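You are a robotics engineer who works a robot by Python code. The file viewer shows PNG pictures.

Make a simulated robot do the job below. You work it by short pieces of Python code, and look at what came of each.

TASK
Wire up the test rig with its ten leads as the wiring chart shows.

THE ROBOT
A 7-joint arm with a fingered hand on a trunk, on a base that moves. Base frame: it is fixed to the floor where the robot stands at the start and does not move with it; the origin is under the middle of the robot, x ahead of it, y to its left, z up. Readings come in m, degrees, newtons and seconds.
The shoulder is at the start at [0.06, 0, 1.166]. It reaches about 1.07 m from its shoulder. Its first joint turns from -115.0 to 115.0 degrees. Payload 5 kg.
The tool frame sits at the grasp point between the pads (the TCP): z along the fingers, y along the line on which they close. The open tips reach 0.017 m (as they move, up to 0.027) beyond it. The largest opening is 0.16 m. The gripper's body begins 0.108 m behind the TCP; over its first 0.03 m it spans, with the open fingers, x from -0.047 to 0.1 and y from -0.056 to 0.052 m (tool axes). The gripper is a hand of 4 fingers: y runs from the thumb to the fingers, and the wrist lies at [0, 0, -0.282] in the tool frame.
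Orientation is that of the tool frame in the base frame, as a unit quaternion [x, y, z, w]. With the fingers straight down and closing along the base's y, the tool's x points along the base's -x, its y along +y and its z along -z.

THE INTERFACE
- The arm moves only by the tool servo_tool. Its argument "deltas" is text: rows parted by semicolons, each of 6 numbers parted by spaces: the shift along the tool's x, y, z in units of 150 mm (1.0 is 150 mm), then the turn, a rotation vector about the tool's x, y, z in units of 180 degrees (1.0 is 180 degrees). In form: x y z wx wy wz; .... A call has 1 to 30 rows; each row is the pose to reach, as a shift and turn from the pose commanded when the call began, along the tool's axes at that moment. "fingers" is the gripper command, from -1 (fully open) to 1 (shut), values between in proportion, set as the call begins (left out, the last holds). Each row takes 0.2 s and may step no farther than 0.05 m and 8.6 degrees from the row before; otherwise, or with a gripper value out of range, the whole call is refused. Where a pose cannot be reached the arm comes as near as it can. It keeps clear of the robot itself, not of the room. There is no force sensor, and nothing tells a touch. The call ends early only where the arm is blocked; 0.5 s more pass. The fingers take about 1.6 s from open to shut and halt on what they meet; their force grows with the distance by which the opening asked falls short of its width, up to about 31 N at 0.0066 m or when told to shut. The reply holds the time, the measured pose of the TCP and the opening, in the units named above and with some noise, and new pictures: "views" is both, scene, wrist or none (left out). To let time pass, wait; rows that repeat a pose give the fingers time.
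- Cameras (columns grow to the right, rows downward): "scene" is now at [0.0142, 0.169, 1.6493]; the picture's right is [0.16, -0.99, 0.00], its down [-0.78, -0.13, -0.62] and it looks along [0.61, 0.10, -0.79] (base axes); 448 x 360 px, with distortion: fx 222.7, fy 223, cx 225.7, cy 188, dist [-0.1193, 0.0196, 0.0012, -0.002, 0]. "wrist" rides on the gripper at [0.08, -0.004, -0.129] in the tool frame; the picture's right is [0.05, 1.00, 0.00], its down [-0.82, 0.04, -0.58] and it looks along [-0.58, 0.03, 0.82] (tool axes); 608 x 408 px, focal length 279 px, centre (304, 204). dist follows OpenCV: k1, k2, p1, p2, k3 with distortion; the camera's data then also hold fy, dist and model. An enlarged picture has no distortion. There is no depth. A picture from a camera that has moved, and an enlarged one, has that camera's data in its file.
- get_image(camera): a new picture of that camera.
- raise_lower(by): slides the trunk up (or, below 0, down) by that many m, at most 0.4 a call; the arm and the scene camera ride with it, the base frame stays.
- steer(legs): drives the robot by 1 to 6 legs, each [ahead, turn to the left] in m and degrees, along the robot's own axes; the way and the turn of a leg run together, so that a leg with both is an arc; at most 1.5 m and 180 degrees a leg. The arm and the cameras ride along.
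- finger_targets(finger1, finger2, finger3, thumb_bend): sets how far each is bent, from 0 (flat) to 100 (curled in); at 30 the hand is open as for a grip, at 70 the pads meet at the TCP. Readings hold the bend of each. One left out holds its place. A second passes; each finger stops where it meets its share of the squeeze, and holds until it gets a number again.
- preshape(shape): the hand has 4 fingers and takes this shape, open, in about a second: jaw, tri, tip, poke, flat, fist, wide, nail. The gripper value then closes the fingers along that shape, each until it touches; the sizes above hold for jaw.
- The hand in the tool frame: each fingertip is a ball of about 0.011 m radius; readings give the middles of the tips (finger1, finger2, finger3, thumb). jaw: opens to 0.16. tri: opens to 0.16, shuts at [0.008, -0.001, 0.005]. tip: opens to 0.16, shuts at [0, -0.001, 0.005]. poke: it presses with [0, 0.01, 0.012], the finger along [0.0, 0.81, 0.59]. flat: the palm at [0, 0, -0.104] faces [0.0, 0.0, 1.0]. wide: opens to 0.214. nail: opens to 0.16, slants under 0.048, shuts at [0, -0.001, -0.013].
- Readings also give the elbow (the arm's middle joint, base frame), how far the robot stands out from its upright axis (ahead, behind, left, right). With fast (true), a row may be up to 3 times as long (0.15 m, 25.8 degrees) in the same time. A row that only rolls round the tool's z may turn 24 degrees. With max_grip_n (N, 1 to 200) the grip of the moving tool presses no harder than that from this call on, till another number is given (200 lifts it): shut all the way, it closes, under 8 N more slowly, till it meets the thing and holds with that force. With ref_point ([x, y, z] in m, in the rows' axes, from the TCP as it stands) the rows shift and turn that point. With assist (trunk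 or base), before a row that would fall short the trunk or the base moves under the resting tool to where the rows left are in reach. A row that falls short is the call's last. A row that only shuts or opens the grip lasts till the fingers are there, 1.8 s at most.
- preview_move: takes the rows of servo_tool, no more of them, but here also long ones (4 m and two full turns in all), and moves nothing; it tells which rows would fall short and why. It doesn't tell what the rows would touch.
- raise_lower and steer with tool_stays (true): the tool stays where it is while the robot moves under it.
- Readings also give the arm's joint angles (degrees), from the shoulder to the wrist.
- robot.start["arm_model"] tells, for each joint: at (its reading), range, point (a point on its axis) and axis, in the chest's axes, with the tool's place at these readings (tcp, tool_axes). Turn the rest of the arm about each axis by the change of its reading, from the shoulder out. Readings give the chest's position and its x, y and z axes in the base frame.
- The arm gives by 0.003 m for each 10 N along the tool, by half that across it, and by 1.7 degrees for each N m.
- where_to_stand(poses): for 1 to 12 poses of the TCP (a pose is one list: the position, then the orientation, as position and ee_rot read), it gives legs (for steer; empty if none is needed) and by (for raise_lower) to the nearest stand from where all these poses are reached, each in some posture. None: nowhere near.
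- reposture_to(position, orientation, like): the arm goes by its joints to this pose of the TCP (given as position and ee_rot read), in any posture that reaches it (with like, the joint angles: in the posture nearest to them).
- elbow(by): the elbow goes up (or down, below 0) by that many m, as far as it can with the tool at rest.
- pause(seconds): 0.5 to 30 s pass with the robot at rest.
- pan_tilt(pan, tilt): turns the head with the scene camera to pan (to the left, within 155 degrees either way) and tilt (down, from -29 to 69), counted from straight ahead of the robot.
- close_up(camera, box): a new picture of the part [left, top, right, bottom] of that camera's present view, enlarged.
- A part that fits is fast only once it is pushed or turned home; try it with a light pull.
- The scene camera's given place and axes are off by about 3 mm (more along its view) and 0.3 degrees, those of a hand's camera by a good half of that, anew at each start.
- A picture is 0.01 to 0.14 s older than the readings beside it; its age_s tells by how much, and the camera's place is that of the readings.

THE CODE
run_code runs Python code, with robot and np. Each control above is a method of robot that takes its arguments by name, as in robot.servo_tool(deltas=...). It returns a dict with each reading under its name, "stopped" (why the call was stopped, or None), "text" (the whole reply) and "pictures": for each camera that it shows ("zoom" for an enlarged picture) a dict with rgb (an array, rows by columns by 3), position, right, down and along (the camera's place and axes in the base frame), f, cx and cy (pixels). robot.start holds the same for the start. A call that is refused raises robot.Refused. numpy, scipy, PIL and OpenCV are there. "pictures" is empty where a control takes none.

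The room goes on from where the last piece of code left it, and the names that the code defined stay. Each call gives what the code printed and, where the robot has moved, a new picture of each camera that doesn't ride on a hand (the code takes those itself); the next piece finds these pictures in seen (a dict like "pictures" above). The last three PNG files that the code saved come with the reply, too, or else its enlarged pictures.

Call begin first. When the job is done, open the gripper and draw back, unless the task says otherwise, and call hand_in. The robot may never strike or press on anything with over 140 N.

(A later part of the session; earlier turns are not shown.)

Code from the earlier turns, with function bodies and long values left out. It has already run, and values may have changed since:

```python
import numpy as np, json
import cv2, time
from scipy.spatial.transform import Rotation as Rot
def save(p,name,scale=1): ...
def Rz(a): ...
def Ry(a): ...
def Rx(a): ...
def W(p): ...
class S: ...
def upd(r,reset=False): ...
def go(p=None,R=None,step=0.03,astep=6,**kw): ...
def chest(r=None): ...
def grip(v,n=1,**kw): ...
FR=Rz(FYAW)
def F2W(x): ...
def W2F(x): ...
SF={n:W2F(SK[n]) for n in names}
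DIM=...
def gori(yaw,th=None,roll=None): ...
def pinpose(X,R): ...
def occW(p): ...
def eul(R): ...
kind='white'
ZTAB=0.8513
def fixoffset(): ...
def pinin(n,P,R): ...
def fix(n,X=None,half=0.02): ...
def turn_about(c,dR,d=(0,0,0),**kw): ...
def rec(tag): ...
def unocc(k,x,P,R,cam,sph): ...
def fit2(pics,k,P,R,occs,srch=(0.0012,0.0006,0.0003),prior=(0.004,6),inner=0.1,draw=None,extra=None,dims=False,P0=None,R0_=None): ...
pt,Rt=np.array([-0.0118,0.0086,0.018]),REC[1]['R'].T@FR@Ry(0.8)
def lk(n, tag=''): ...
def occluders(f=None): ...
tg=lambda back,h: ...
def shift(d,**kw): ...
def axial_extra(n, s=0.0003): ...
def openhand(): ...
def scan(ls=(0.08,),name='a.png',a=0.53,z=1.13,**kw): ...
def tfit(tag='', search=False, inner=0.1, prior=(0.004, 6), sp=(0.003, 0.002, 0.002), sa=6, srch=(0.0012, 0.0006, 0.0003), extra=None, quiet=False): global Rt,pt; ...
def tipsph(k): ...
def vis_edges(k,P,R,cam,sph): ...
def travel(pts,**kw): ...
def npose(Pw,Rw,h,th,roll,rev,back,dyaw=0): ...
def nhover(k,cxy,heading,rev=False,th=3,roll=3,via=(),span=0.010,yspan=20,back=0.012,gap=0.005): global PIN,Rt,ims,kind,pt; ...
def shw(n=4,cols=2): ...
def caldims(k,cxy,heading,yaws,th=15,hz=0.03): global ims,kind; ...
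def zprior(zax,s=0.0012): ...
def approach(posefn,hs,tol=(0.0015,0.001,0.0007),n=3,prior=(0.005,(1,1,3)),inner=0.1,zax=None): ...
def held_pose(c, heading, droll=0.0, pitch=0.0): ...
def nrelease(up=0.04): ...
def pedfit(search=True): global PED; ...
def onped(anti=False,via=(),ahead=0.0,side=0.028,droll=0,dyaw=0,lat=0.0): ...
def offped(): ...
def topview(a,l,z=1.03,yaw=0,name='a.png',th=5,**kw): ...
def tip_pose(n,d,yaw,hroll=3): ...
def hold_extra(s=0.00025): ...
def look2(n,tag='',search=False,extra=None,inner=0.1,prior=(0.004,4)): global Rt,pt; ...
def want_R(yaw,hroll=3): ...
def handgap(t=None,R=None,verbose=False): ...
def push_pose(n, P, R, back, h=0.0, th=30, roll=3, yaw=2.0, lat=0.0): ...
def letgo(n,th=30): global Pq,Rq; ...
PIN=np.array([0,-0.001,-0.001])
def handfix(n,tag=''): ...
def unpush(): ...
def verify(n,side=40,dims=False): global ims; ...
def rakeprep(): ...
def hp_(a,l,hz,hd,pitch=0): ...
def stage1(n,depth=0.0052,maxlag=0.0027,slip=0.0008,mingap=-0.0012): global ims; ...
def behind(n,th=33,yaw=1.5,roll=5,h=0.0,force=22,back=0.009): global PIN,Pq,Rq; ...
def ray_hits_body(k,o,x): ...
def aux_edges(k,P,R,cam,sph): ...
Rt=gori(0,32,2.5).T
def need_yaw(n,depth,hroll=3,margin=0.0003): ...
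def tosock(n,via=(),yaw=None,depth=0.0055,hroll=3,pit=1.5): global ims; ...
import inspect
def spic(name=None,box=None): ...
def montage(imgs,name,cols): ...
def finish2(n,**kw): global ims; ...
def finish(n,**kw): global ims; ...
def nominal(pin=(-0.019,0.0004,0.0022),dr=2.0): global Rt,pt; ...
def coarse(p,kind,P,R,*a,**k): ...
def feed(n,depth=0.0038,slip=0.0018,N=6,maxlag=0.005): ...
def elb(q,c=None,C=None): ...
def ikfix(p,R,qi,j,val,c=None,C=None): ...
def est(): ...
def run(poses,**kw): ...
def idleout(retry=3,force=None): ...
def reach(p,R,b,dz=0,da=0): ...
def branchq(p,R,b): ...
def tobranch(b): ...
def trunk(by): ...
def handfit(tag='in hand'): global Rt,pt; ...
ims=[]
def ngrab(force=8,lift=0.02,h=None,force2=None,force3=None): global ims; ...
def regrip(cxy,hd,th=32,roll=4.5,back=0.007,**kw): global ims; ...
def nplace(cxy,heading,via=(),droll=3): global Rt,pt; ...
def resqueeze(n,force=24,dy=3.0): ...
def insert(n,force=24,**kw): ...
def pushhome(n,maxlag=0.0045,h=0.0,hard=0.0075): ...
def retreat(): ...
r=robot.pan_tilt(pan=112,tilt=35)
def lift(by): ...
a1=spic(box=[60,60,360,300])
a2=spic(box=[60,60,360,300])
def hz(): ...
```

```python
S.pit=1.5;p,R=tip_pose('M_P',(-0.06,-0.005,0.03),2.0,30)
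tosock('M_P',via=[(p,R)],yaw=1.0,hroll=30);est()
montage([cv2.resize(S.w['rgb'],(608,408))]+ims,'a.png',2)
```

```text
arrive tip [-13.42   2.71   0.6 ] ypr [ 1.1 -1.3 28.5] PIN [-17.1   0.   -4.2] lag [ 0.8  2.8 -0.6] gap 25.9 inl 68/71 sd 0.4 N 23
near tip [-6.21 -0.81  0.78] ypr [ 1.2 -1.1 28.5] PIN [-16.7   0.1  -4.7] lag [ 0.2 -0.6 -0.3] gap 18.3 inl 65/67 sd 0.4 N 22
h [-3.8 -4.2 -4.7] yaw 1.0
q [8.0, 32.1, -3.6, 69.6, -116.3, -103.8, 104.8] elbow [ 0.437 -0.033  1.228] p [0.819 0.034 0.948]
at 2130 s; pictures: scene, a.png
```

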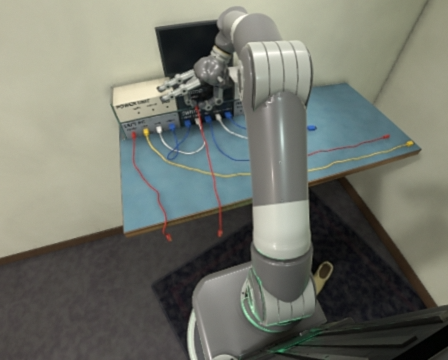

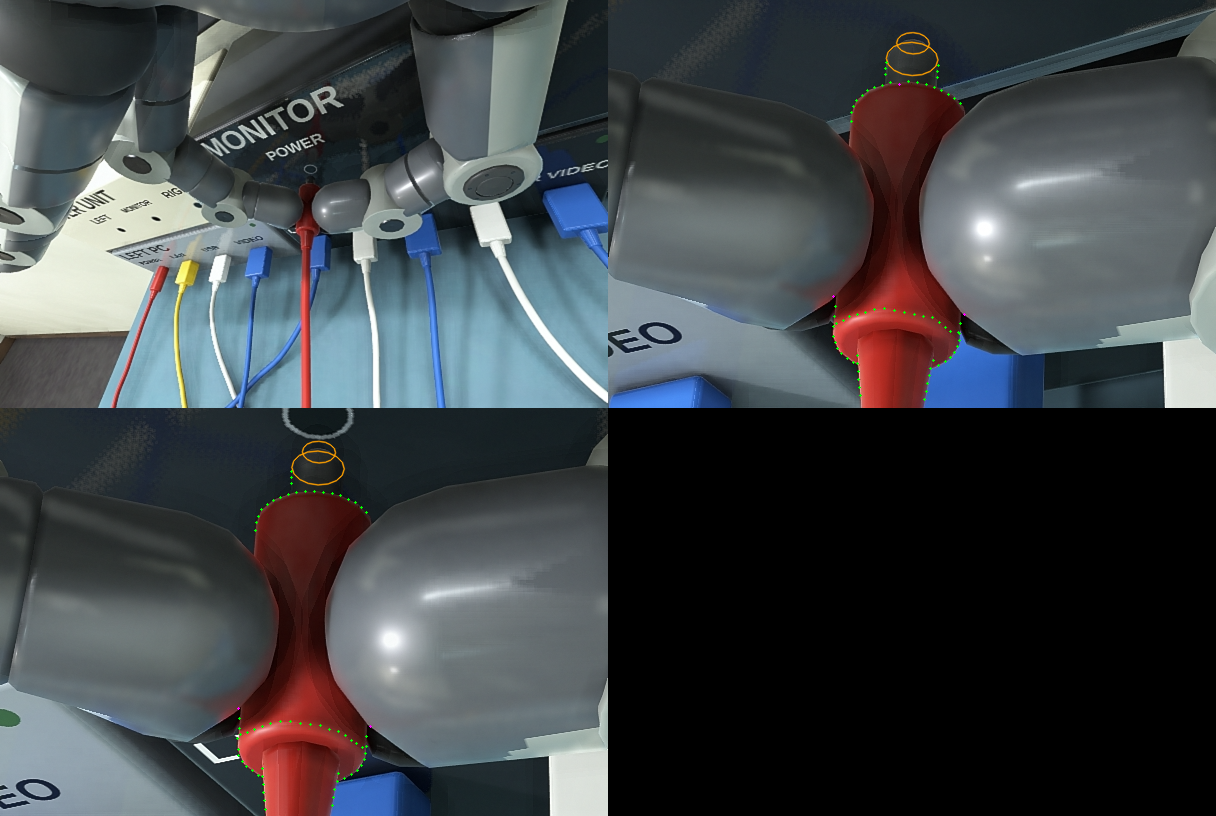

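```python
ok=stage1('M_P',depth=0.0055,maxlag=0.0045,slip=0.0015);shw()
```

```text
line tip [-3.03 -0.28  0.41] ypr [ 0.4 -2.1 28.7] PIN [-17.    0.1  -4.3] lag [-0.3 -0.3  0.2] gap 15.6 inl 68/71 sd 0.2 N 25
in0 tip [-1.55 -0.59  0.18] ypr [ 0.4 -2.1 28.7] PIN [-17.    0.1  -4.3] lag [-0.3 -0.5 -0.1] gap 14.1 inl 63/67 sd 0.3 N 24
in1 tip [-0.28 -0.48  1.1 ] ypr [ 0.2 -3.4 28.7] PIN [-17.   -0.   -4.3] lag [-0.7 -0.8  0.2] gap 12.6 inl 66/67 sd 0.3 N 23
in2 tip [ 0.85 -0.39  1.05] ypr [-0.7 -4.7 28.7] PIN [-17.1  -0.   -4.4] lag [-0.7 -0.6  0.1] gap 11.5 inl 71/73 sd 0.2 N 24
in3 tip [ 1.78 -0.35  1.01] ypr [-1.2 -5.  28.8] PIN [-16.5  -0.   -4.4] lag [-0.3 -0.6  0.6] gap 9.9 inl 62/70 sd 0.3 N 22
in4 tip [ 1.89 -0.35  1.02] ypr [-1.4 -5.9 28.8] PIN [-16.1   0.1  -4.3] lag [-1.  -0.5  0.3] gap 9.3 inl 70/73 sd 0.2 N 22
in5 tip [ 1.79 -0.28  0.92] ypr [-2.  -7.3 28.9] PIN [-14.6  -0.   -3.9] lag [-0.8 -0.4  0.1] gap 7.7 inl 63/71 sd 0.2 N 24
slides
stage 1 False
at 2142 s; pictures: scene, a.png
```

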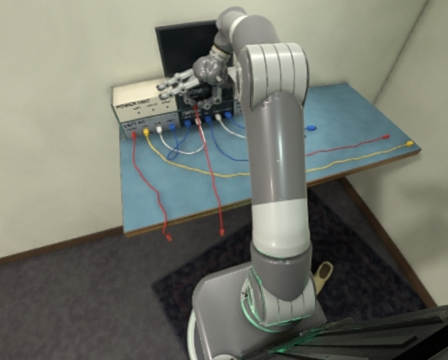

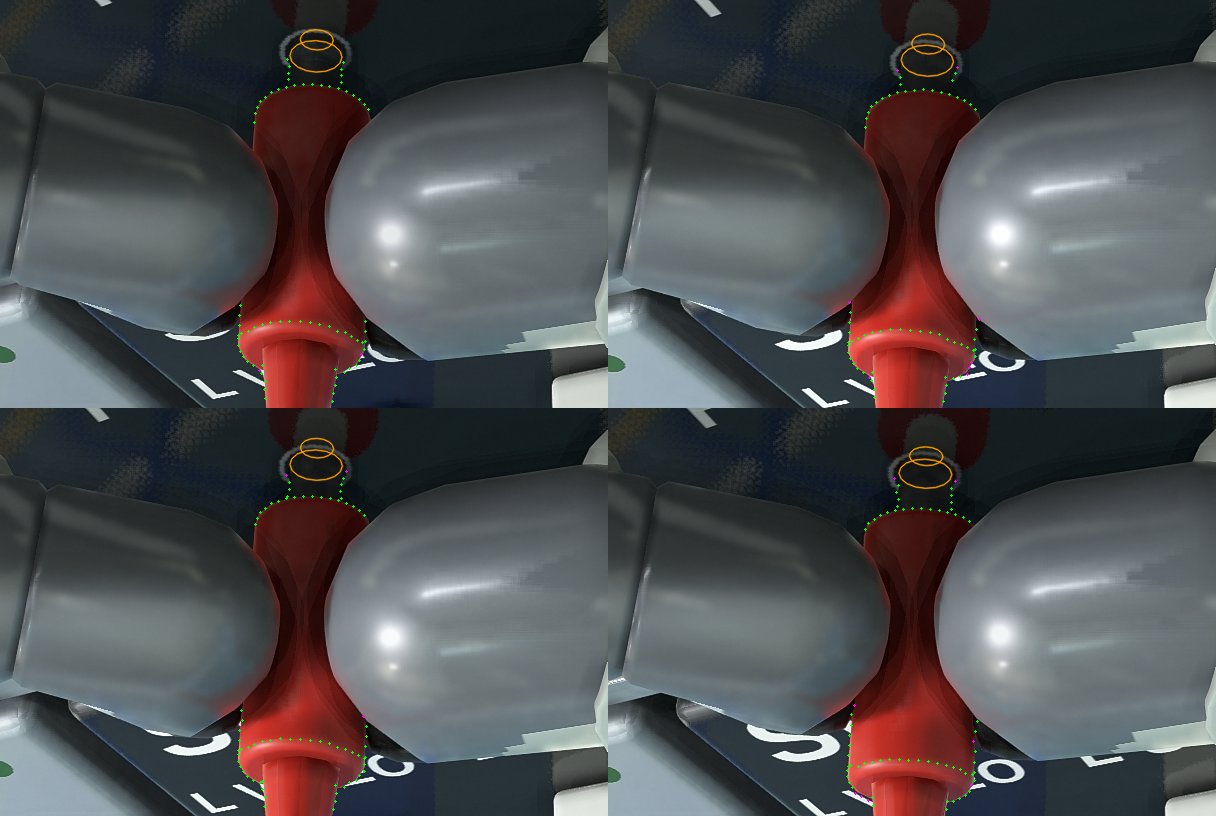

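```python
ims=[];X=S.p+S.R@(pt+Rt@[DIM[kind]['T'],0,0])
turn_about(X,FR@Rz(1.5)@Ry(4.5)@Rx(10)@FR.T,(0,0,0),step=0.002,astep=2)
tip,ang=look2('M_P','levelled',extra=hold_extra(0.0005))
resqueeze('M_P',22,0);print(S.last['bend']);tip=feed('M_P',depth=0.005,slip=0.0012);shw()
```

```text
levelled tip [ 0.44 -0.31  0.6 ] ypr [-0.7 -1.8 38.8] PIN [-13.7   0.2  -3.4] lag [-1.3 -1.   0.5] gap 9.2 inl 64/68 sd 0.2 N 15
squeezed tip [ 0.38 -0.29  0.71] ypr [-0.6 -2.  38.8] PIN [-13.6  -0.   -3.3] lag [-1.3 -1.2  0.4] gap 8.2 inl 60/70 sd 0.3 N 15
[2.0, 74.0, 1.0, 60.0]
more tip [ 0.75 -0.17  0.55] ypr [-1.1 -1.8 38.8] PIN [-13.4  -0.   -3.6] lag [-1.8 -0.8  0.2] gap 7.5 inl 57/70 sd 0.2 N 15
more tip [ 0.89 -0.34  0.7 ] ypr [-0.8 -1.3 38.8] PIN [-13.3   0.   -3.6] lag [-2.9 -1.   0.6] gap 7.4 inl 56/70 sd 0.2 N 15
more tip [ 3.6  -1.75  2.18] ypr [-4.1 -4.5 38.9] PIN [-13.6  -0.   -4. ] lag [-1.3 -1.1  0.4] gap 4.8 inl 25/44 sd 0.5 N 15
more tip [ 3.24 -3.24  3.76] ypr [-7.8 -8.9 39.3] PIN [-13.9  -0.   -3.9] lag [-2.4 -1.1  0.4] gap 4.7 inl 21/38 sd 0.8 N 15
more tip [ 2.96 -4.49  5.4 ] ypr [-12.5 -14.   40.1] PIN [-13.9  -0.1  -4. ] lag [-2.7 -0.7 -0.1] gap 3.7 inl 30/40 sd 0.7 N 16
more tip [ 2.09 -5.56  6.74] ypr [-16.1 -18.3  41.1] PIN [-12.9   0.1  -4.1] lag [-2.7 -0.7  0. ] gap 2.7 inl 32/41 sd 0.7 N 14
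at 2153 s; pictures: scene, a.png
```

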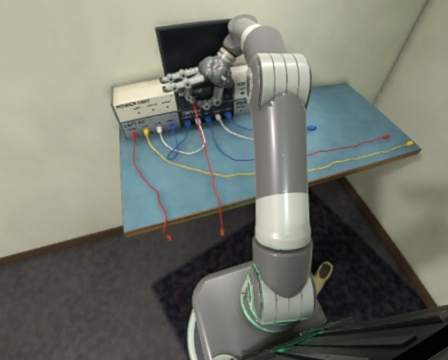

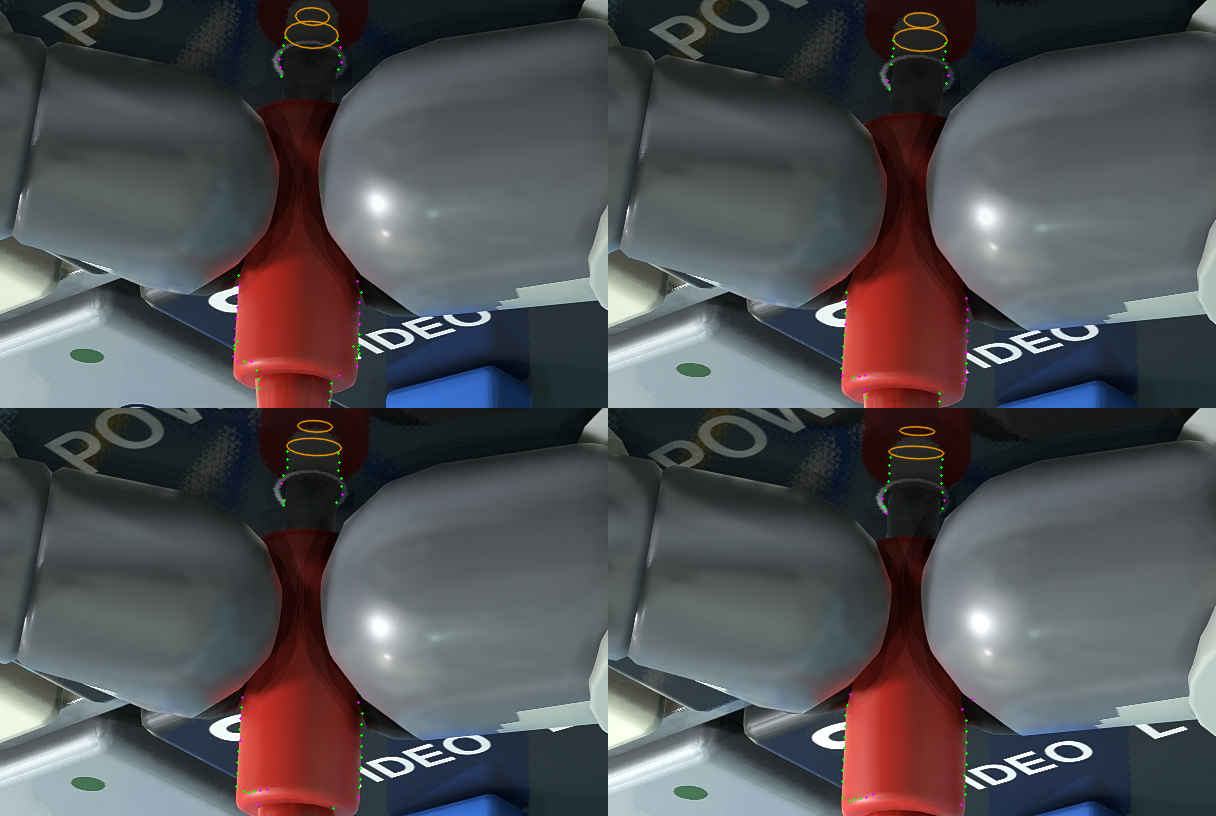

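```python
ims=[];N=fix('M_P',F2W(SF['M_P']+[-0.022,0,0]),half=0.026)
best=[]
for x0 in (0.001,0.003,0.005):
    Rq_=Rz(-1)@Ry(-3)@Rx(39);P0=np.array([x0,-0.0003,0.0006])-Rq_@[DIM['red']['T'],0,0];dr=[]
    Pw,Rw,info=fit2([S.z],'red',F2W(SF['M_P']+P0),FR@Rq_,[occW(S.z)],srch=(0.002,0.0012,0.0006,0.0003),inner=0.1,prior=(0.003,4),draw=dr,extra=axial_extra('M_P',0.0005))
    P=W2F(Pw)-SF['M_P'];Rq_=FR.T@Rw;print(((P+Rq_@[DIM['red']['T'],0,0])*1e3).round(1),eul(Rq_).round(1),pinin('M_P',P,Rq_),info);ims+=dr;best.append((info['inl'],Pw,Rw))
shw(3)
```

```text
[ 2.7 -0.1  0.3] [-5.  -6.1 39.3] [-10.3   0.   -1.8] {'n': 81, 'inl': 76, 'rms': 0.047, 'sd': 0.24}
[ 2.7 -0.1  0.2] [-5.  -6.1 39.3] [-10.3   0.   -1.8] {'n': 79, 'inl': 74, 'rms': 0.048, 'sd': 0.24}
[4.6 0.  0.1] [-4.7 -6.  39.3] [-12.2   0.   -1.5] {'n': 54, 'inl': 40, 'rms': 0.059, 'sd': 0.4}
at 2154 s; pictures: scene, a.png
```

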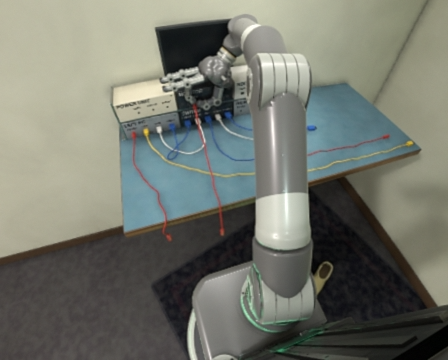

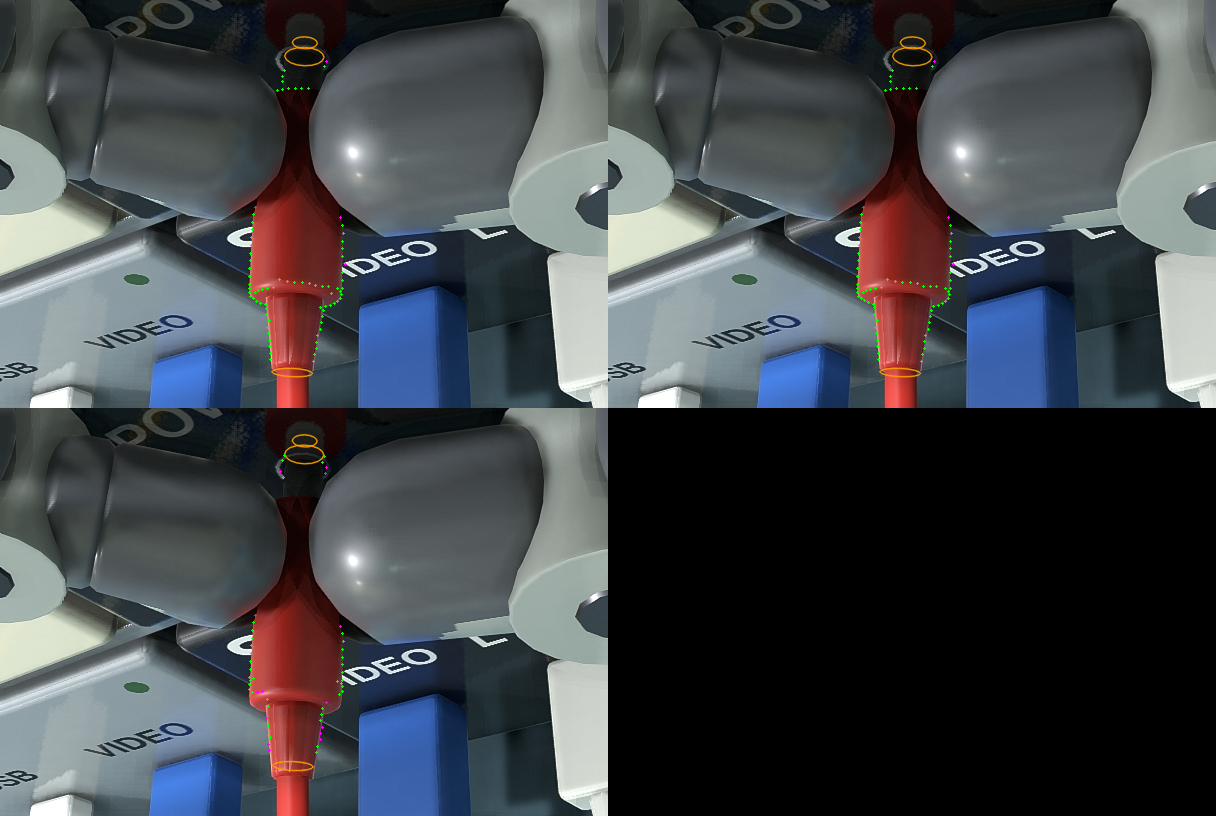

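```python
Pw,Rw=best[0][1],best[0][2];S.P=W2F(Pw)-SF['M_P'];S.Rq=FR.T@Rw;S.lag=FR.T@(S.t-S.p);print(S.lag*1e3)
def wfit2(n,P,R,tag='',half=0.026):
    N=fix(n,F2W(SF[n]+[-0.022,0,0]),half=half);res=[]
    for dx,dp in ((0,0),(-0.0015,0),(0.0015,0),(0,-5),(0,-10)):
        T=DIM[kind]['T'];tip=P+R@[T,0,0]+[dx,0,0];R1=Ry(dp)@R;P1=tip-R1@[T,0,0];dr=[]
        Pw,Rw,info=fit2([S.z],kind,F2W(SF[n]+P1),FR@R1,[occW(S.z)],srch=(0.002,0.0012,0.0006,0.0003),inner=0.1,prior=(0.003,5),draw=dr,extra=axial_extra(n,0.0004))
        res.append((info['inl'],Pw,Rw,info,dr))
        if info['inl']>0.88*info['n'] and info['inl']>65: break
    _,Pw,Rw,info,dr=max(res,key=lambda x:x[0]);S.info=info;ims.append(dr[0] if dr else S.z['rgb'])
    P,R=W2F(Pw)-SF[n],FR.T@Rw;S.lag=FR.T@(S.t-S.p);S.gap=handgap()
    print(tag,'tip',((P+R@[DIM[kind]['T'],0,0])*1000).round(2),'ypr',eul(R).round(1),'PIN',pinin(n,P,R),'lag',(S.lag*1e3).round(1),'gap %.1f'%(S.gap*1e3),'inl %d/%d sd %.1f N %d'%(info['inl'],info['n'],info['sd'],N))
    return P,R
ims=[]
go(S.p+FR@np.array([min(S.lag[0]+0.0006,0),S.lag[1]*0.7,S.lag[2]*0.7]),step=0.002)
Pq,Rq=wfit2('M_P',S.P,S.Rq,'relaxed')
grip(1-(DIM[kind]['W']+0.0005)/0.08,2,max_grip_n=200);print(S.last['fingertips'])
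Pq,Rq=wfit2('M_P',Pq,Rq,'loose');shw(2)
```

```text
[-2.5558642  -0.57795459 -0.07486647]
relaxed tip [ 2.55 -0.24  0.36] ypr [-5.4 -6.4 39.4] PIN [-10.5   0.   -1.6] lag [-0.9 -0.2  0.1] gap 2.9 inl 75/80 sd 0.2 N 19
[[0.0291, 0.1252, -0.0155], [0.0001, 0.0153, -0.0109], [-0.0297, 0.1264, -0.0155], [-0.0001, -0.0207, -0.0138]]
loose tip [ 1.86 -0.2   0.51] ypr [ -2.7 -14.2  39.6] PIN [-10.5   2.5  -0.3] lag [-1.6 -0.1  0.1] gap 3.8 inl 85/99 sd 0.2 N 17
at 2157 s; pictures: scene, a.png
```

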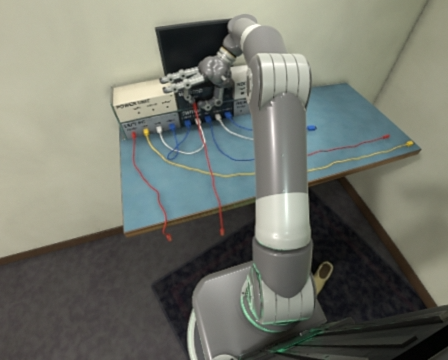

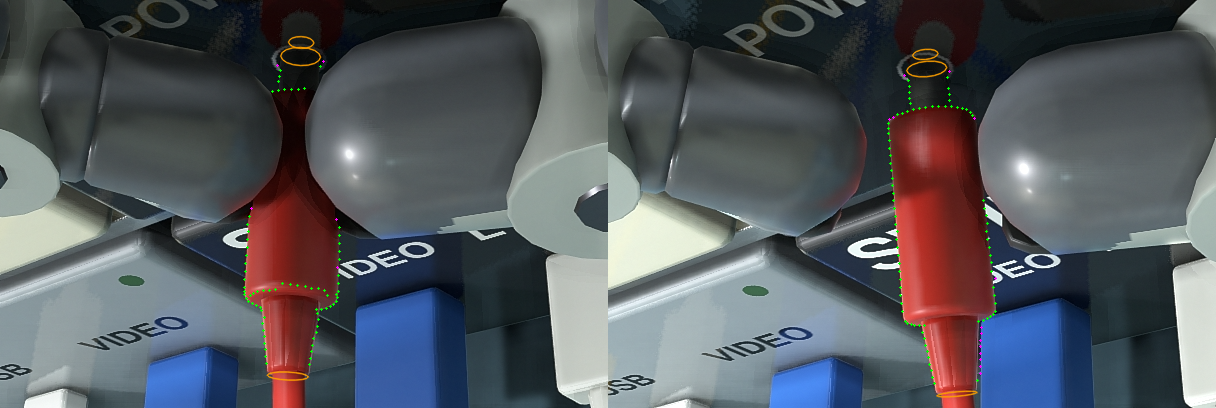

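```python
fixoffset();ims=[]
def redpose(n,P,R,pin,threl,roll):
    # hand pose with PIN at 'pin' in the plug's frame (plug frame rolled to 'roll'), hand leaning back by threl relative to the plug
    y,p_,_=eul(R);Rp=Rz(y)@Ry(p_)@Rx(roll);X=F2W(SF[n]+P+Rp@np.array(pin))
    return pinpose(X,FR@Rp@gori(0,threl,0))
go(*redpose('M_P',Pq,Rq,(-0.013,0.0008,-0.002),-8,38),step=0.0015,astep=1.5);Pq,Rq=wfit2('M_P',Pq,Rq,'back1')
if (Pq+Rq@[0.0098,0,0])[0]>0.0012 and S.info['inl']>60:
    fixoffset();go(*redpose('M_P',Pq,Rq,(-0.017,0.0005,-0.0035),2,36),step=0.0015,astep=1.5);Pq,Rq=wfit2('M_P',Pq,Rq,'back2')
shw(2)
```

```text
back1 tip [ 2.17 -0.47  0.92] ypr [ -4.8 -16.8  40.1] PIN [-12.2  -0.5  -0. ] lag [ 1.1 -1.8  0.4] gap 3.8 inl 107/112 sd 0.2 N 33
back2 tip [ 1.8  -0.32  0.77] ypr [ -3.6 -15.4  39.8] PIN [-16.9  -0.1  -4.8] lag [-0.3  0.2 -0.7] gap 11.7 inl 99/102 sd 0.3 N 39
at 2162 s; pictures: scene, a.png
```

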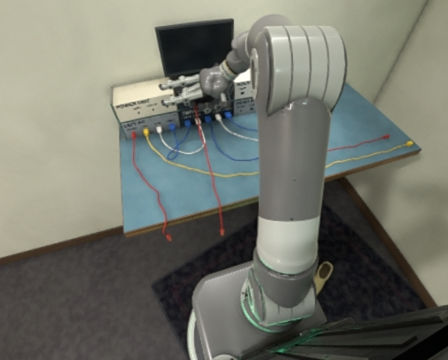

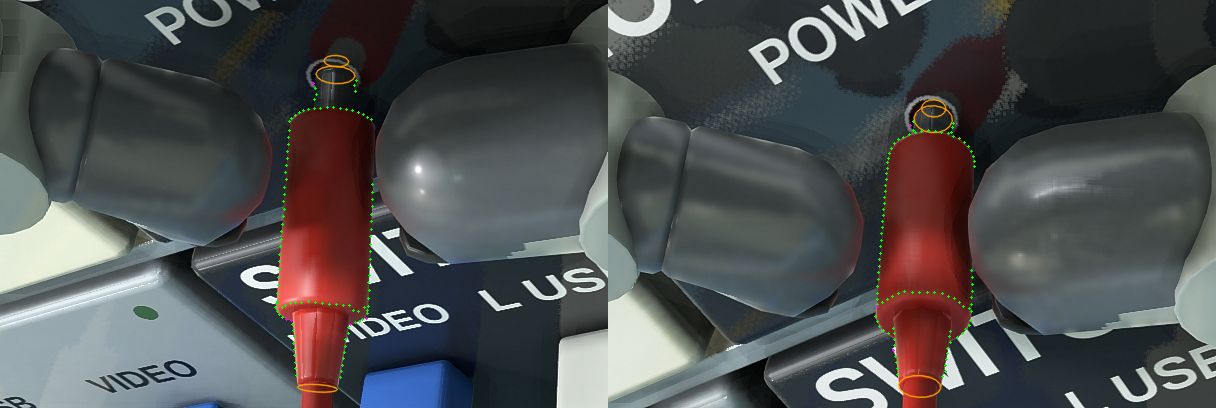

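```python
fixoffset();go(*redpose('M_P',Pq,Rq,(-0.0195,-0.0003,-0.0047),10,36),step=0.0015,astep=1.5);Pq,Rq=wfit2('M_P',Pq,Rq,'back3')
grip(1.0,2,max_grip_n=5);grip(1.0,2,max_grip_n=20);idleout(force=20);print(S.last['bend'])
Pq,Rq=wfit2('M_P',Pq,Rq,'pinched')
def adopt(n,P,R):
    global pt,Rt
    pt=S.Rt.T@(F2W(SF[n]+P)-S.t);Rt=S.Rt.T@FR@R;S.pin=Rt.T@(PIN-pt);S.h0=S.pin[2]
adopt('M_P',Pq,Rq);shw(2)
```

```text
back3 tip [ 2.29 -0.11  0.61] ypr [ -3.8 -15.6  39.9] PIN [-20.1  -0.9  -3.7] lag [-0.3 -0.5  0.1] gap 15.8 inl 97/104 sd 0.4 N 42
stuck [15.0, 74.0, 0.0, 60.0]
[1.0, 74.0, 0.0, 60.0]
pinched tip [ 1.37 -0.31  0.81] ypr [ -5.2 -18.2  40.3] PIN [-19.7  -0.4  -2.6] lag [-0.5 -0.4  0.3] gap 15.6 inl 65/66 sd 0.7 N 43
at 2171 s; pictures: scene, a.png
```

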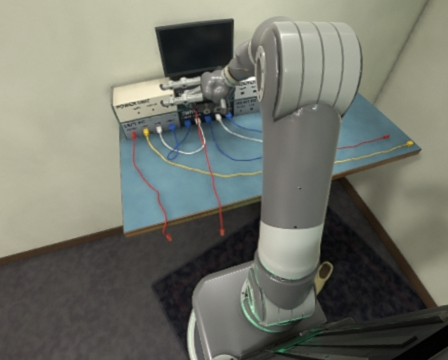

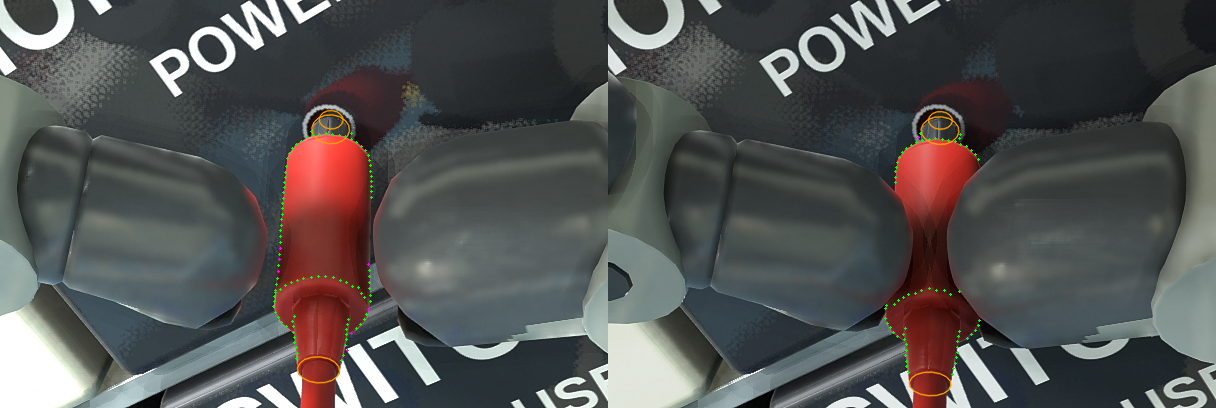

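```python
def level(n,frac=1.0,d=(0,0,0),pit=-1.0):
    x=FR@Rq[:,0];want=FR@Ry(pit)@[1,0,0];v=np.cross(x,want);ang=np.arcsin(np.linalg.norm(v));dR=Rot.from_rotvec(v/np.linalg.norm(v)*ang*frac).as_matrix()
    X=F2W(SF[n]+Pq+Rq@[DIM[kind]['T']-0.001,0,0]);turn_about(X,dR,d,step=0.002,astep=2);return FR.T@dR@FR
def swing(n,frac=1.0,d=(0,0,0),tag='level'):
    global Pq,Rq
    T=np.array([DIM[kind]['T'],0,0]);tip=Pq+Rq@T;dR=level(n,frac,d);R1=dR@Rq
    Pq,Rq=wfit2(n,tip-R1@T,R1,tag);return Pq+Rq@T
ims=[];swing('M_P',0.5,(0.0005,0,0));tip=swing('M_P',1.0,(0.0005,0,0));x0=pinin('M_P',Pq,Rq)[0]
for k in range(6):
    tip=swing('M_P',0.6,(0.0012,0,0),'feed')
    if tip[0]>0.0042 or pinin('M_P',Pq,Rq)[0]-x0>2.5 or S.lag[0]<-0.005 or S.info['inl']<45: break
shw()
```

```text
level tip [ 1.77 -0.29  0.75] ypr [-2.8 -9.8 39.7] PIN [-19.7  -0.4  -2.5] lag [-0.6 -0.4  0.5] gap 16.0 inl 60/65 sd 0.7 N 41
level tip [ 2.28 -0.18  0.56] ypr [-1.1 -2.5 39.4] PIN [-20.3  -0.3  -1.8] lag [-1.  -0.1  0.3] gap 15.7 inl 64/68 sd 0.6 N 36
feed tip [ 2.63 -0.15  0.47] ypr [-0.7 -1.8 39.4] PIN [-20.3  -0.4  -1.7] lag [-1.9 -0.1  0.2] gap 15.3 inl 64/68 sd 0.6 N 31
feed tip [ 3.74 -0.21  0.57] ypr [-0.4 -1.5 39.4] PIN [-20.4  -0.3  -1.6] lag [-2.  -0.1  0.3] gap 14.0 inl 67/69 sd 0.6 N 32
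feed tip [ 4.66 -0.21  0.54] ypr [-0.3 -1.6 39.4] PIN [-20.4  -0.3  -1.5] lag [-2.3 -0.2  0.1] gap 13.0 inl 67/70 sd 0.5 N 34
at 2178 s; pictures: scene, a.png
```

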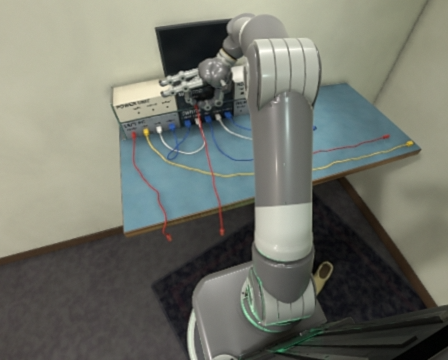

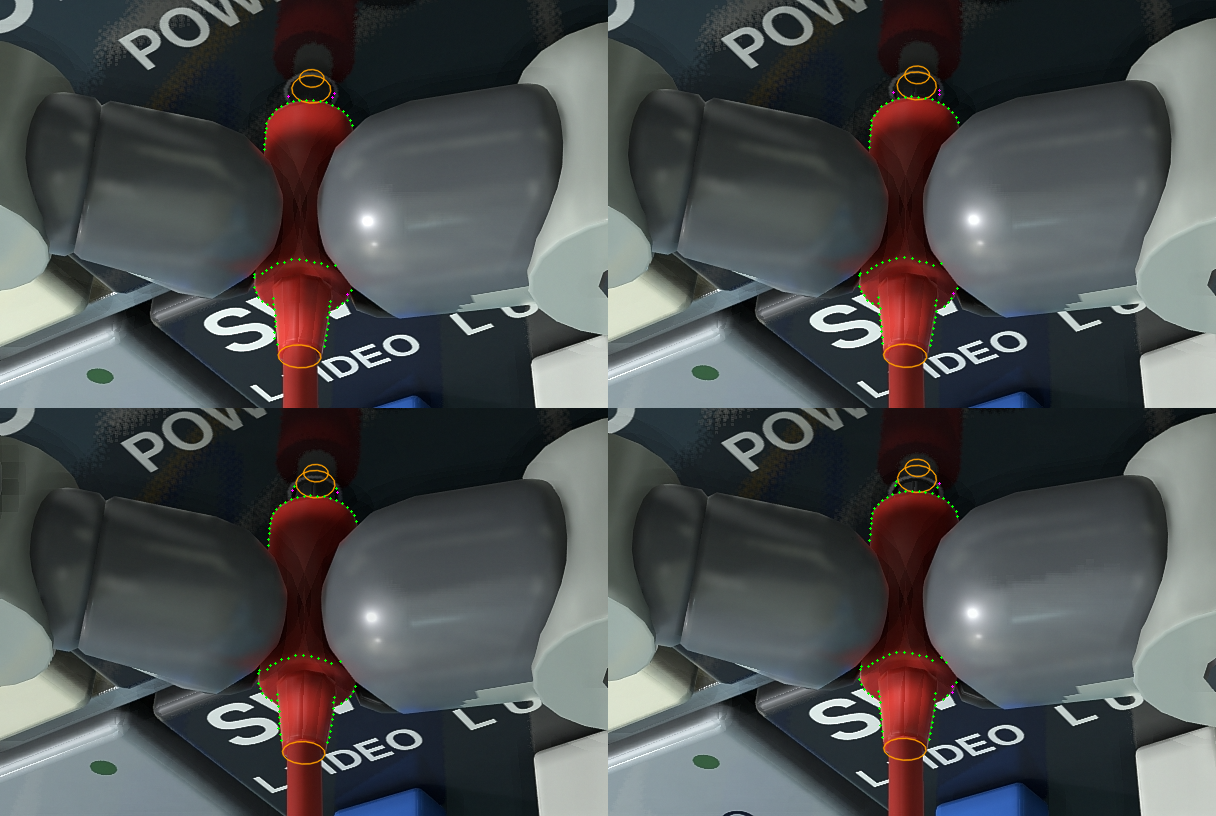

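```python
ims=[]
for k in range(7):
    tip=swing('M_P',0.5,(0.0013,0,0),'feed')
    if tip[0]>0.0095 or pinin('M_P',Pq,Rq)[0]-x0>2.0 or S.lag[0]<-0.007 or S.info['inl']<45 or S.gap<0.001: break
shw()
```

```text
feed tip [ 5.   -0.18  0.59] ypr [-1.9 -2.7 39.5] PIN [-18.8  -0.3  -1.6] lag [-1.5  0.8 -0.5] gap 10.9 inl 72/76 sd 0.5 N 33
feed tip [ 5.22 -0.14  0.52] ypr [-1.  -1.7 39.4] PIN [-18.8  -0.3  -1.4] lag [-2.7  0.7 -0.3] gap 10.4 inl 66/75 sd 0.5 N 31
feed tip [ 5.18 -0.23  0.62] ypr [-1.1 -2.1 39.4] PIN [-18.7  -0.3  -1.4] lag [-3.9  0.9 -0.6] gap 10.2 inl 67/76 sd 0.5 N 31
feed tip [ 5.96 -0.29  0.74] ypr [-1.7 -2.9 39.5] PIN [-16.8   0.2  -0.6] lag [-2.5  1.2  0. ] gap 7.3 inl 69/75 sd 0.4 N 26
at 2183 s; pictures: scene, a.png
```

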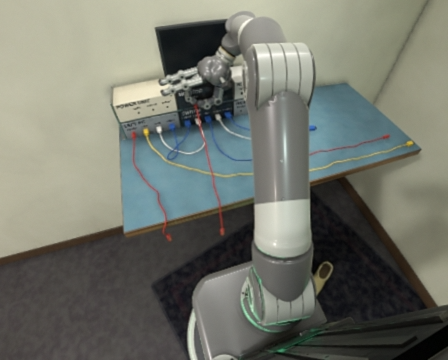

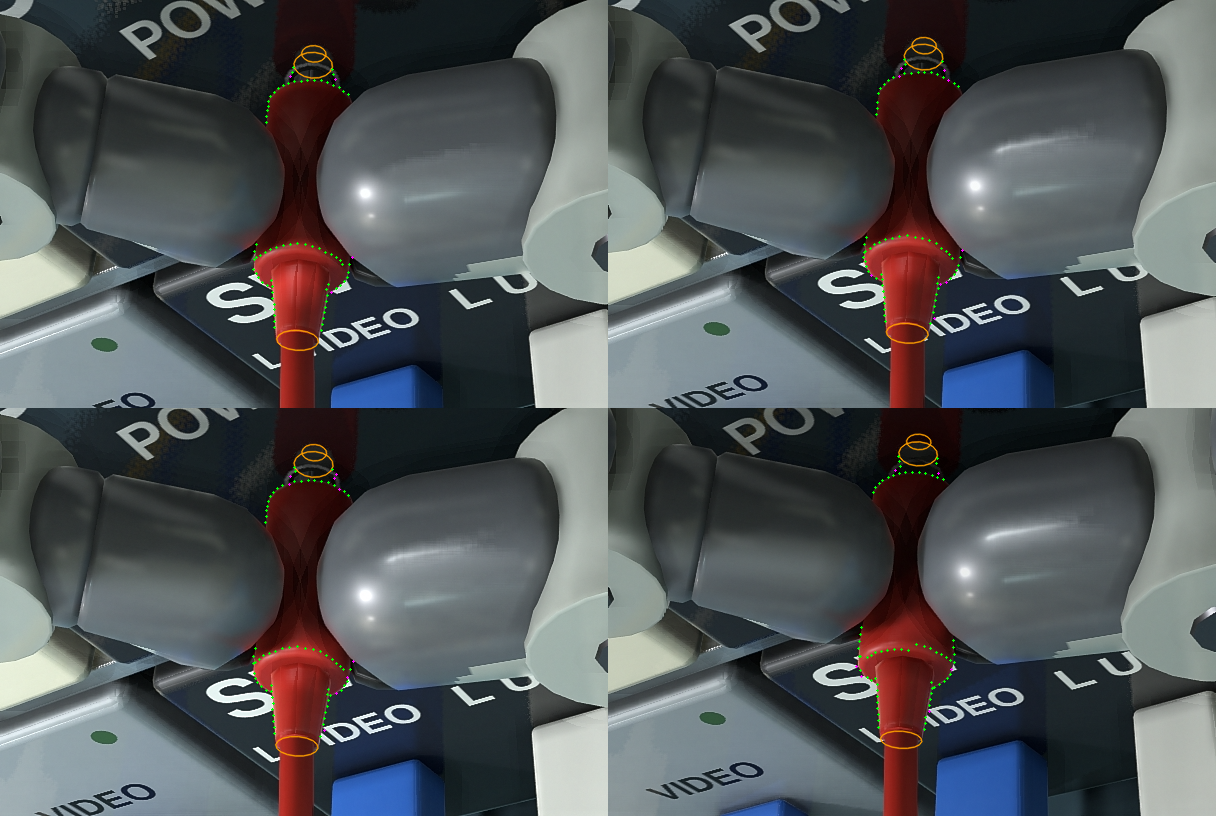

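```python
def finish_red(n):
    global Pq,Rq,ims
    ims=[];go(S.p+FR@np.array([min(S.lag[0]+0.0003,0),S.lag[1]*0.7,S.lag[2]*0.7]),step=0.002)
    grip(1-(DIM[kind]['W']+0.003)/0.08,2,max_grip_n=200);Pq,Rq=wfit2(n,Pq,Rq,'let go');fixoffset()
    go(S.p+S.R@[0,0,-0.016],step=0.004);go(S.p+[-0.025,0,0.012],step=0.008)
    y,p_,_=eul(Rq);Rq=Rz(y)@Ry(p_)
    return finish2(n)
finish_red('M_P');est()
```

```text
let go tip [ 5.49 -0.42  0.81] ypr [-1.1 -1.9 39.4] PIN [-16.3   0.1  -1.4] lag [-0.3  0.4 -0.1] gap 7.5 inl 105/108 sd 0.3 N 30
behind tip [5.53 0.12 0.61] ypr [-1.  -1.5 -0. ] PIN [-36.9  -0.3  13.5] lag [0.7 0.3 1.3] f3 26.2 inl 108/112 sd 0.3 N 50
placed PIN [-40.    0.4   0.8] lag [ 0.1 -0.5  1.4] gap 15.9 [[-0.0004, 0.0178, 0.0058], [0.0002, -0.0213, 0.0045]]
start PIN [-41.2   0.7  -1.3] lag [-1.  -0.7  0.7] gap 20.0 [[0.0004, 0.0105, 0.0065], [0.0004, -0.0125, 0.0037]]
p0 PIN [-40.7   0.4  -1.2] lag [-2.5 -0.7  0.1] gap 19.5 [[0.0004, 0.0105, 0.0065], [0.0004, -0.0125, 0.0037]]
p1 PIN [-40.2   0.3  -0.6] lag [-4.  -0.6  0.1] gap 19.3 [[0.0004, 0.0105, 0.0065], [0.0004, -0.0125, 0.0037]]
p2 PIN [-37.4   0.7   0.6] lag [-3.2  0.   1. ] gap 16.5 [[0.0004, 0.0105, 0.0065], [0.0004, -0.0125, 0.0037]]
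p3 PIN [-35.9   0.3  -0.5] lag [-3.7 -0.   0.2] gap 15.0 [[0.0004, 0.0105, 0.0065], [0.0004, -0.0125, 0.0037]]
p4 PIN [-35.5  -0.1  -0.5] lag [-5.3 -0.3 -0. ] gap 14.6 [[0.0004, 0.0105, 0.0065], [0.0004, -0.0125, 0.0037]]
p5 PIN [-34.9  -0.2   0. ] lag [-6.7 -0.5  0.3] gap 14.0 [[0.0004, 0.0105, 0.0065], [0.0004, -0.0125, 0.0037]]
bottomed
locate n 48 rms 0.75 [-0.41  0.47 -0.67] [ 0.13 -0.05  0.04]
M_P shoulder [-0.07  0.15  0.66] [ 0.2 -0.1  0. ] {'n': 112, 'inl': 112, 'rms': 0.048, 'sd': 0.38}
DONE 10
q [-10.3, 4.8, -11.0, 105.5, -158.7, -43.2, 94.4] elbow [0.273 0.006 1.304] p [0.807 0.031 0.975]
at 2213 s; pictures: scene, a.png
```

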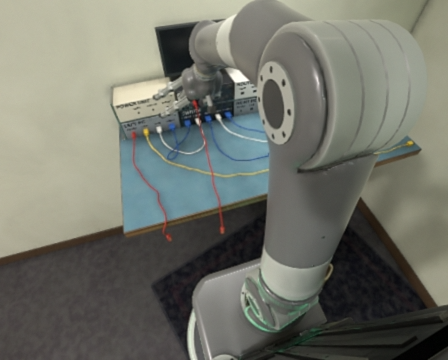

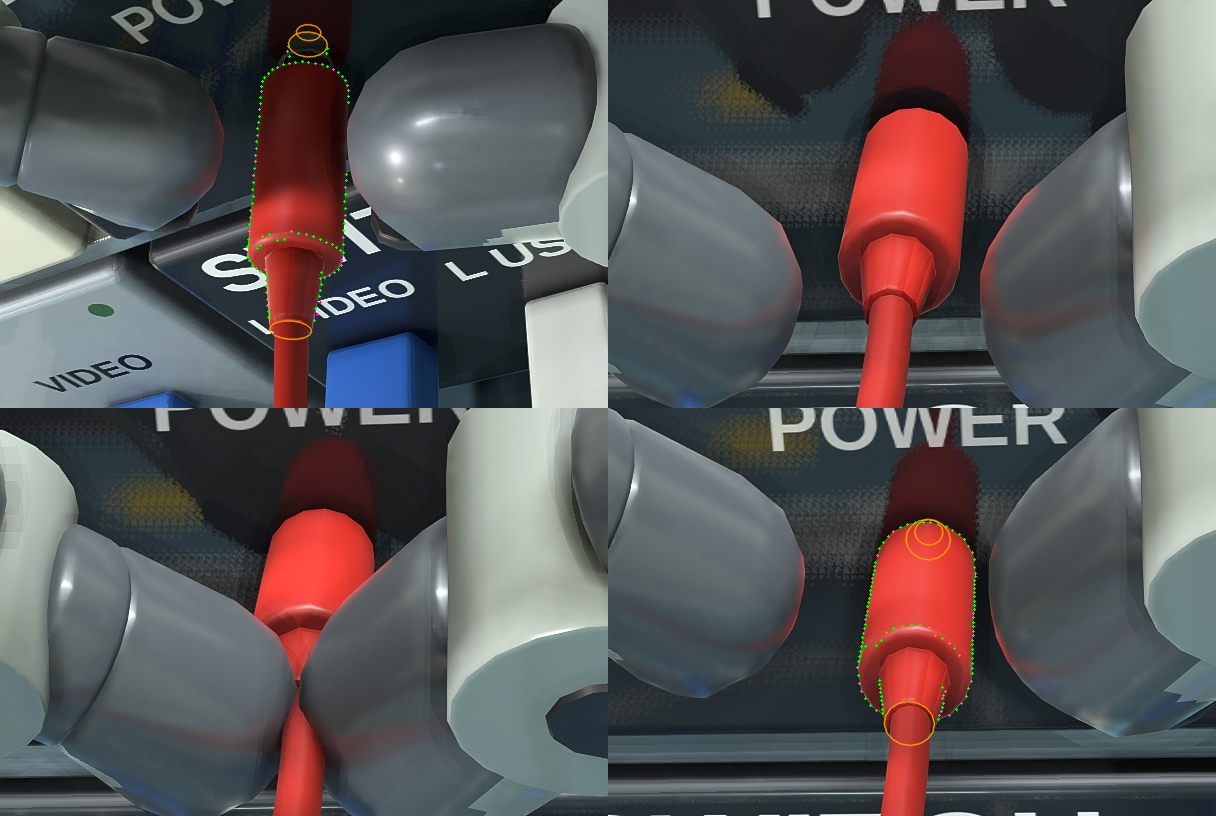

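```python
retreat()
import types
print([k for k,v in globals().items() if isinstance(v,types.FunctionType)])
go(np.array([0.62,0.0,1.12]),gori(10,10,0));tobranch('A')
go(np.array([0.60,0.0,1.15]),gori(0,10,0))
r=robot.steer(legs=[[-0.085,0]]);upd(r,True);print(r['stopped'],W(np.array([*r['robot x, y, heading'][:2],0])),r['robot x, y, heading']);c0,C0=chest()
o=topview(0.46,0.10,1.12,yaw=0,th=3,arange=(0.38,0.9),lrange=(0.36,-0.36),res=0.0006);est()
```

```text
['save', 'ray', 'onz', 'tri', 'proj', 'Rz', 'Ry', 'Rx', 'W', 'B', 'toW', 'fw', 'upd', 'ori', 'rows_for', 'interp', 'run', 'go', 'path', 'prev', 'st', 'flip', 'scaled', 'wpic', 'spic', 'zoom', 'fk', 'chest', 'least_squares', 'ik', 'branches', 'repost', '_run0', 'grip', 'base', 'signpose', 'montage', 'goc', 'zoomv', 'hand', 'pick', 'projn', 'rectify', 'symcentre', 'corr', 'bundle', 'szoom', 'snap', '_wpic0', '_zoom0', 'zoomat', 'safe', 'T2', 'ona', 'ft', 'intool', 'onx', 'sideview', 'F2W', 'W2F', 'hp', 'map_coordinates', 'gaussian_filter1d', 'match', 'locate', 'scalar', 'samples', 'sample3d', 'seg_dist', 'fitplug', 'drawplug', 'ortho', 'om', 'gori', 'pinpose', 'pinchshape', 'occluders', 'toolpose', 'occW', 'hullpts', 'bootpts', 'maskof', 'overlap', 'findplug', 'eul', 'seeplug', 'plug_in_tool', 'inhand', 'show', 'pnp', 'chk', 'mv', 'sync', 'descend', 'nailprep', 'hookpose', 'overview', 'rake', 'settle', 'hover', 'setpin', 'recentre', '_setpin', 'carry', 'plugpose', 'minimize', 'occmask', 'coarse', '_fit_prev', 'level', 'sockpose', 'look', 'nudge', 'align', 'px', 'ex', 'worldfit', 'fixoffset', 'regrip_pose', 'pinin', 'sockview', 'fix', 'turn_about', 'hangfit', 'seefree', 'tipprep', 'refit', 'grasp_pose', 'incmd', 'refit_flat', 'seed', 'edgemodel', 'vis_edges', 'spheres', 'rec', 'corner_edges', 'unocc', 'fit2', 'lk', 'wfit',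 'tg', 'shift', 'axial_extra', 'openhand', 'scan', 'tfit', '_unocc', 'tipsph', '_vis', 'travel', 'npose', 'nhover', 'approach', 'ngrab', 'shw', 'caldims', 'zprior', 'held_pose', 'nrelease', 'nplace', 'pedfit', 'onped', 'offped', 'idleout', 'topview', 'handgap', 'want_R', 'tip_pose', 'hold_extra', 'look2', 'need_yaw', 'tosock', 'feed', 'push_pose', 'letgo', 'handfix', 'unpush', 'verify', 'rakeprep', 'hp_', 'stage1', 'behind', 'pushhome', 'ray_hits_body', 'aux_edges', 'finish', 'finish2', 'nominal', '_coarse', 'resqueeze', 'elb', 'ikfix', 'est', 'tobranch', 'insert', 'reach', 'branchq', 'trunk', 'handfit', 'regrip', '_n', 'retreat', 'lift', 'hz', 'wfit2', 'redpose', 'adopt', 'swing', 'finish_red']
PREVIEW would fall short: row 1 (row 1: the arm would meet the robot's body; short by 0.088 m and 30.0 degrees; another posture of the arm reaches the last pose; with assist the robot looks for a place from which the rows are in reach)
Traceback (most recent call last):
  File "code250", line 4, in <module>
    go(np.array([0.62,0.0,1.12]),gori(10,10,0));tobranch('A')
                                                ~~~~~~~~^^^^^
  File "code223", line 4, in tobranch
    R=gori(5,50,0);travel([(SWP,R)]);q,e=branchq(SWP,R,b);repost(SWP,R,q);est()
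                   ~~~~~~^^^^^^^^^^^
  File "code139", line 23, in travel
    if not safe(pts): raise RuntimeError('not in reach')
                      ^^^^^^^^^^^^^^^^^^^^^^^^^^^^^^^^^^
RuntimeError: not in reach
at 2219 s; pictures: scene
```

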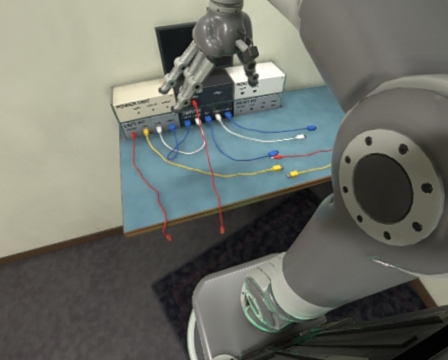

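```python
r=robot.steer(legs=[[-0.085,0]]);upd(r,True);print(r['stopped'],W(np.array([*r['robot x, y, heading'][:2],0])),r['robot x, y, heading']);c0,C0=chest()
go(np.array([0.62,-0.04,1.10]),gori(10,20,0));tobranch('A')
o=topview(0.46,0.10,1.12,yaw=0,th=3,arange=(0.38,0.9),lrange=(0.36,-0.36),res=0.0006);est()
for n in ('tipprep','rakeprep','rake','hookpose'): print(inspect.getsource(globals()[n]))
```

```text
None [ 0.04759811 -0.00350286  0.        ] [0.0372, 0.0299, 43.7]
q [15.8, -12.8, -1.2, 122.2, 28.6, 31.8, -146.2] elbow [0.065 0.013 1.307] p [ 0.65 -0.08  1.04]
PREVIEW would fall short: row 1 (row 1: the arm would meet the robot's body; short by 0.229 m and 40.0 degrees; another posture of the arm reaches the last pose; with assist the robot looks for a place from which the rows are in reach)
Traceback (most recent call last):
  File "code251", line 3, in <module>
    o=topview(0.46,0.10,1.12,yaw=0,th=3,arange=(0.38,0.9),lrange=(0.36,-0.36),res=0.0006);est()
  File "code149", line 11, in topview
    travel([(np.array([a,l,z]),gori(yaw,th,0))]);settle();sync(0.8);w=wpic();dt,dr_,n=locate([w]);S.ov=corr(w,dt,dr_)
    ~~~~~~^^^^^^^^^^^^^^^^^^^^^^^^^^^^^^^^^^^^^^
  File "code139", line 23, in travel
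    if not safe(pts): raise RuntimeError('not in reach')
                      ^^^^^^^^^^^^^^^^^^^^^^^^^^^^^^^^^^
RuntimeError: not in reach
at 2231 s; pictures: scene
```

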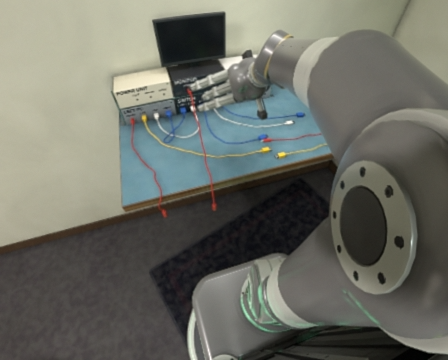

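```python
travel([(np.array([0.62,-0.04,1.10]),gori(0,10,0))])
o=topview(0.48,0.10,1.12,yaw=0,th=0,arange=(0.38,0.9),lrange=(0.36,-0.36),res=0.0006);est()
```

```text
q [10.1, -6.7, 21.8, 89.1, -38.2, 120.2, -118.5] elbow [0.107 0.017 1.31 ] p [0.481 0.101 1.122]
at 2237 s; pictures: scene, a.png
```

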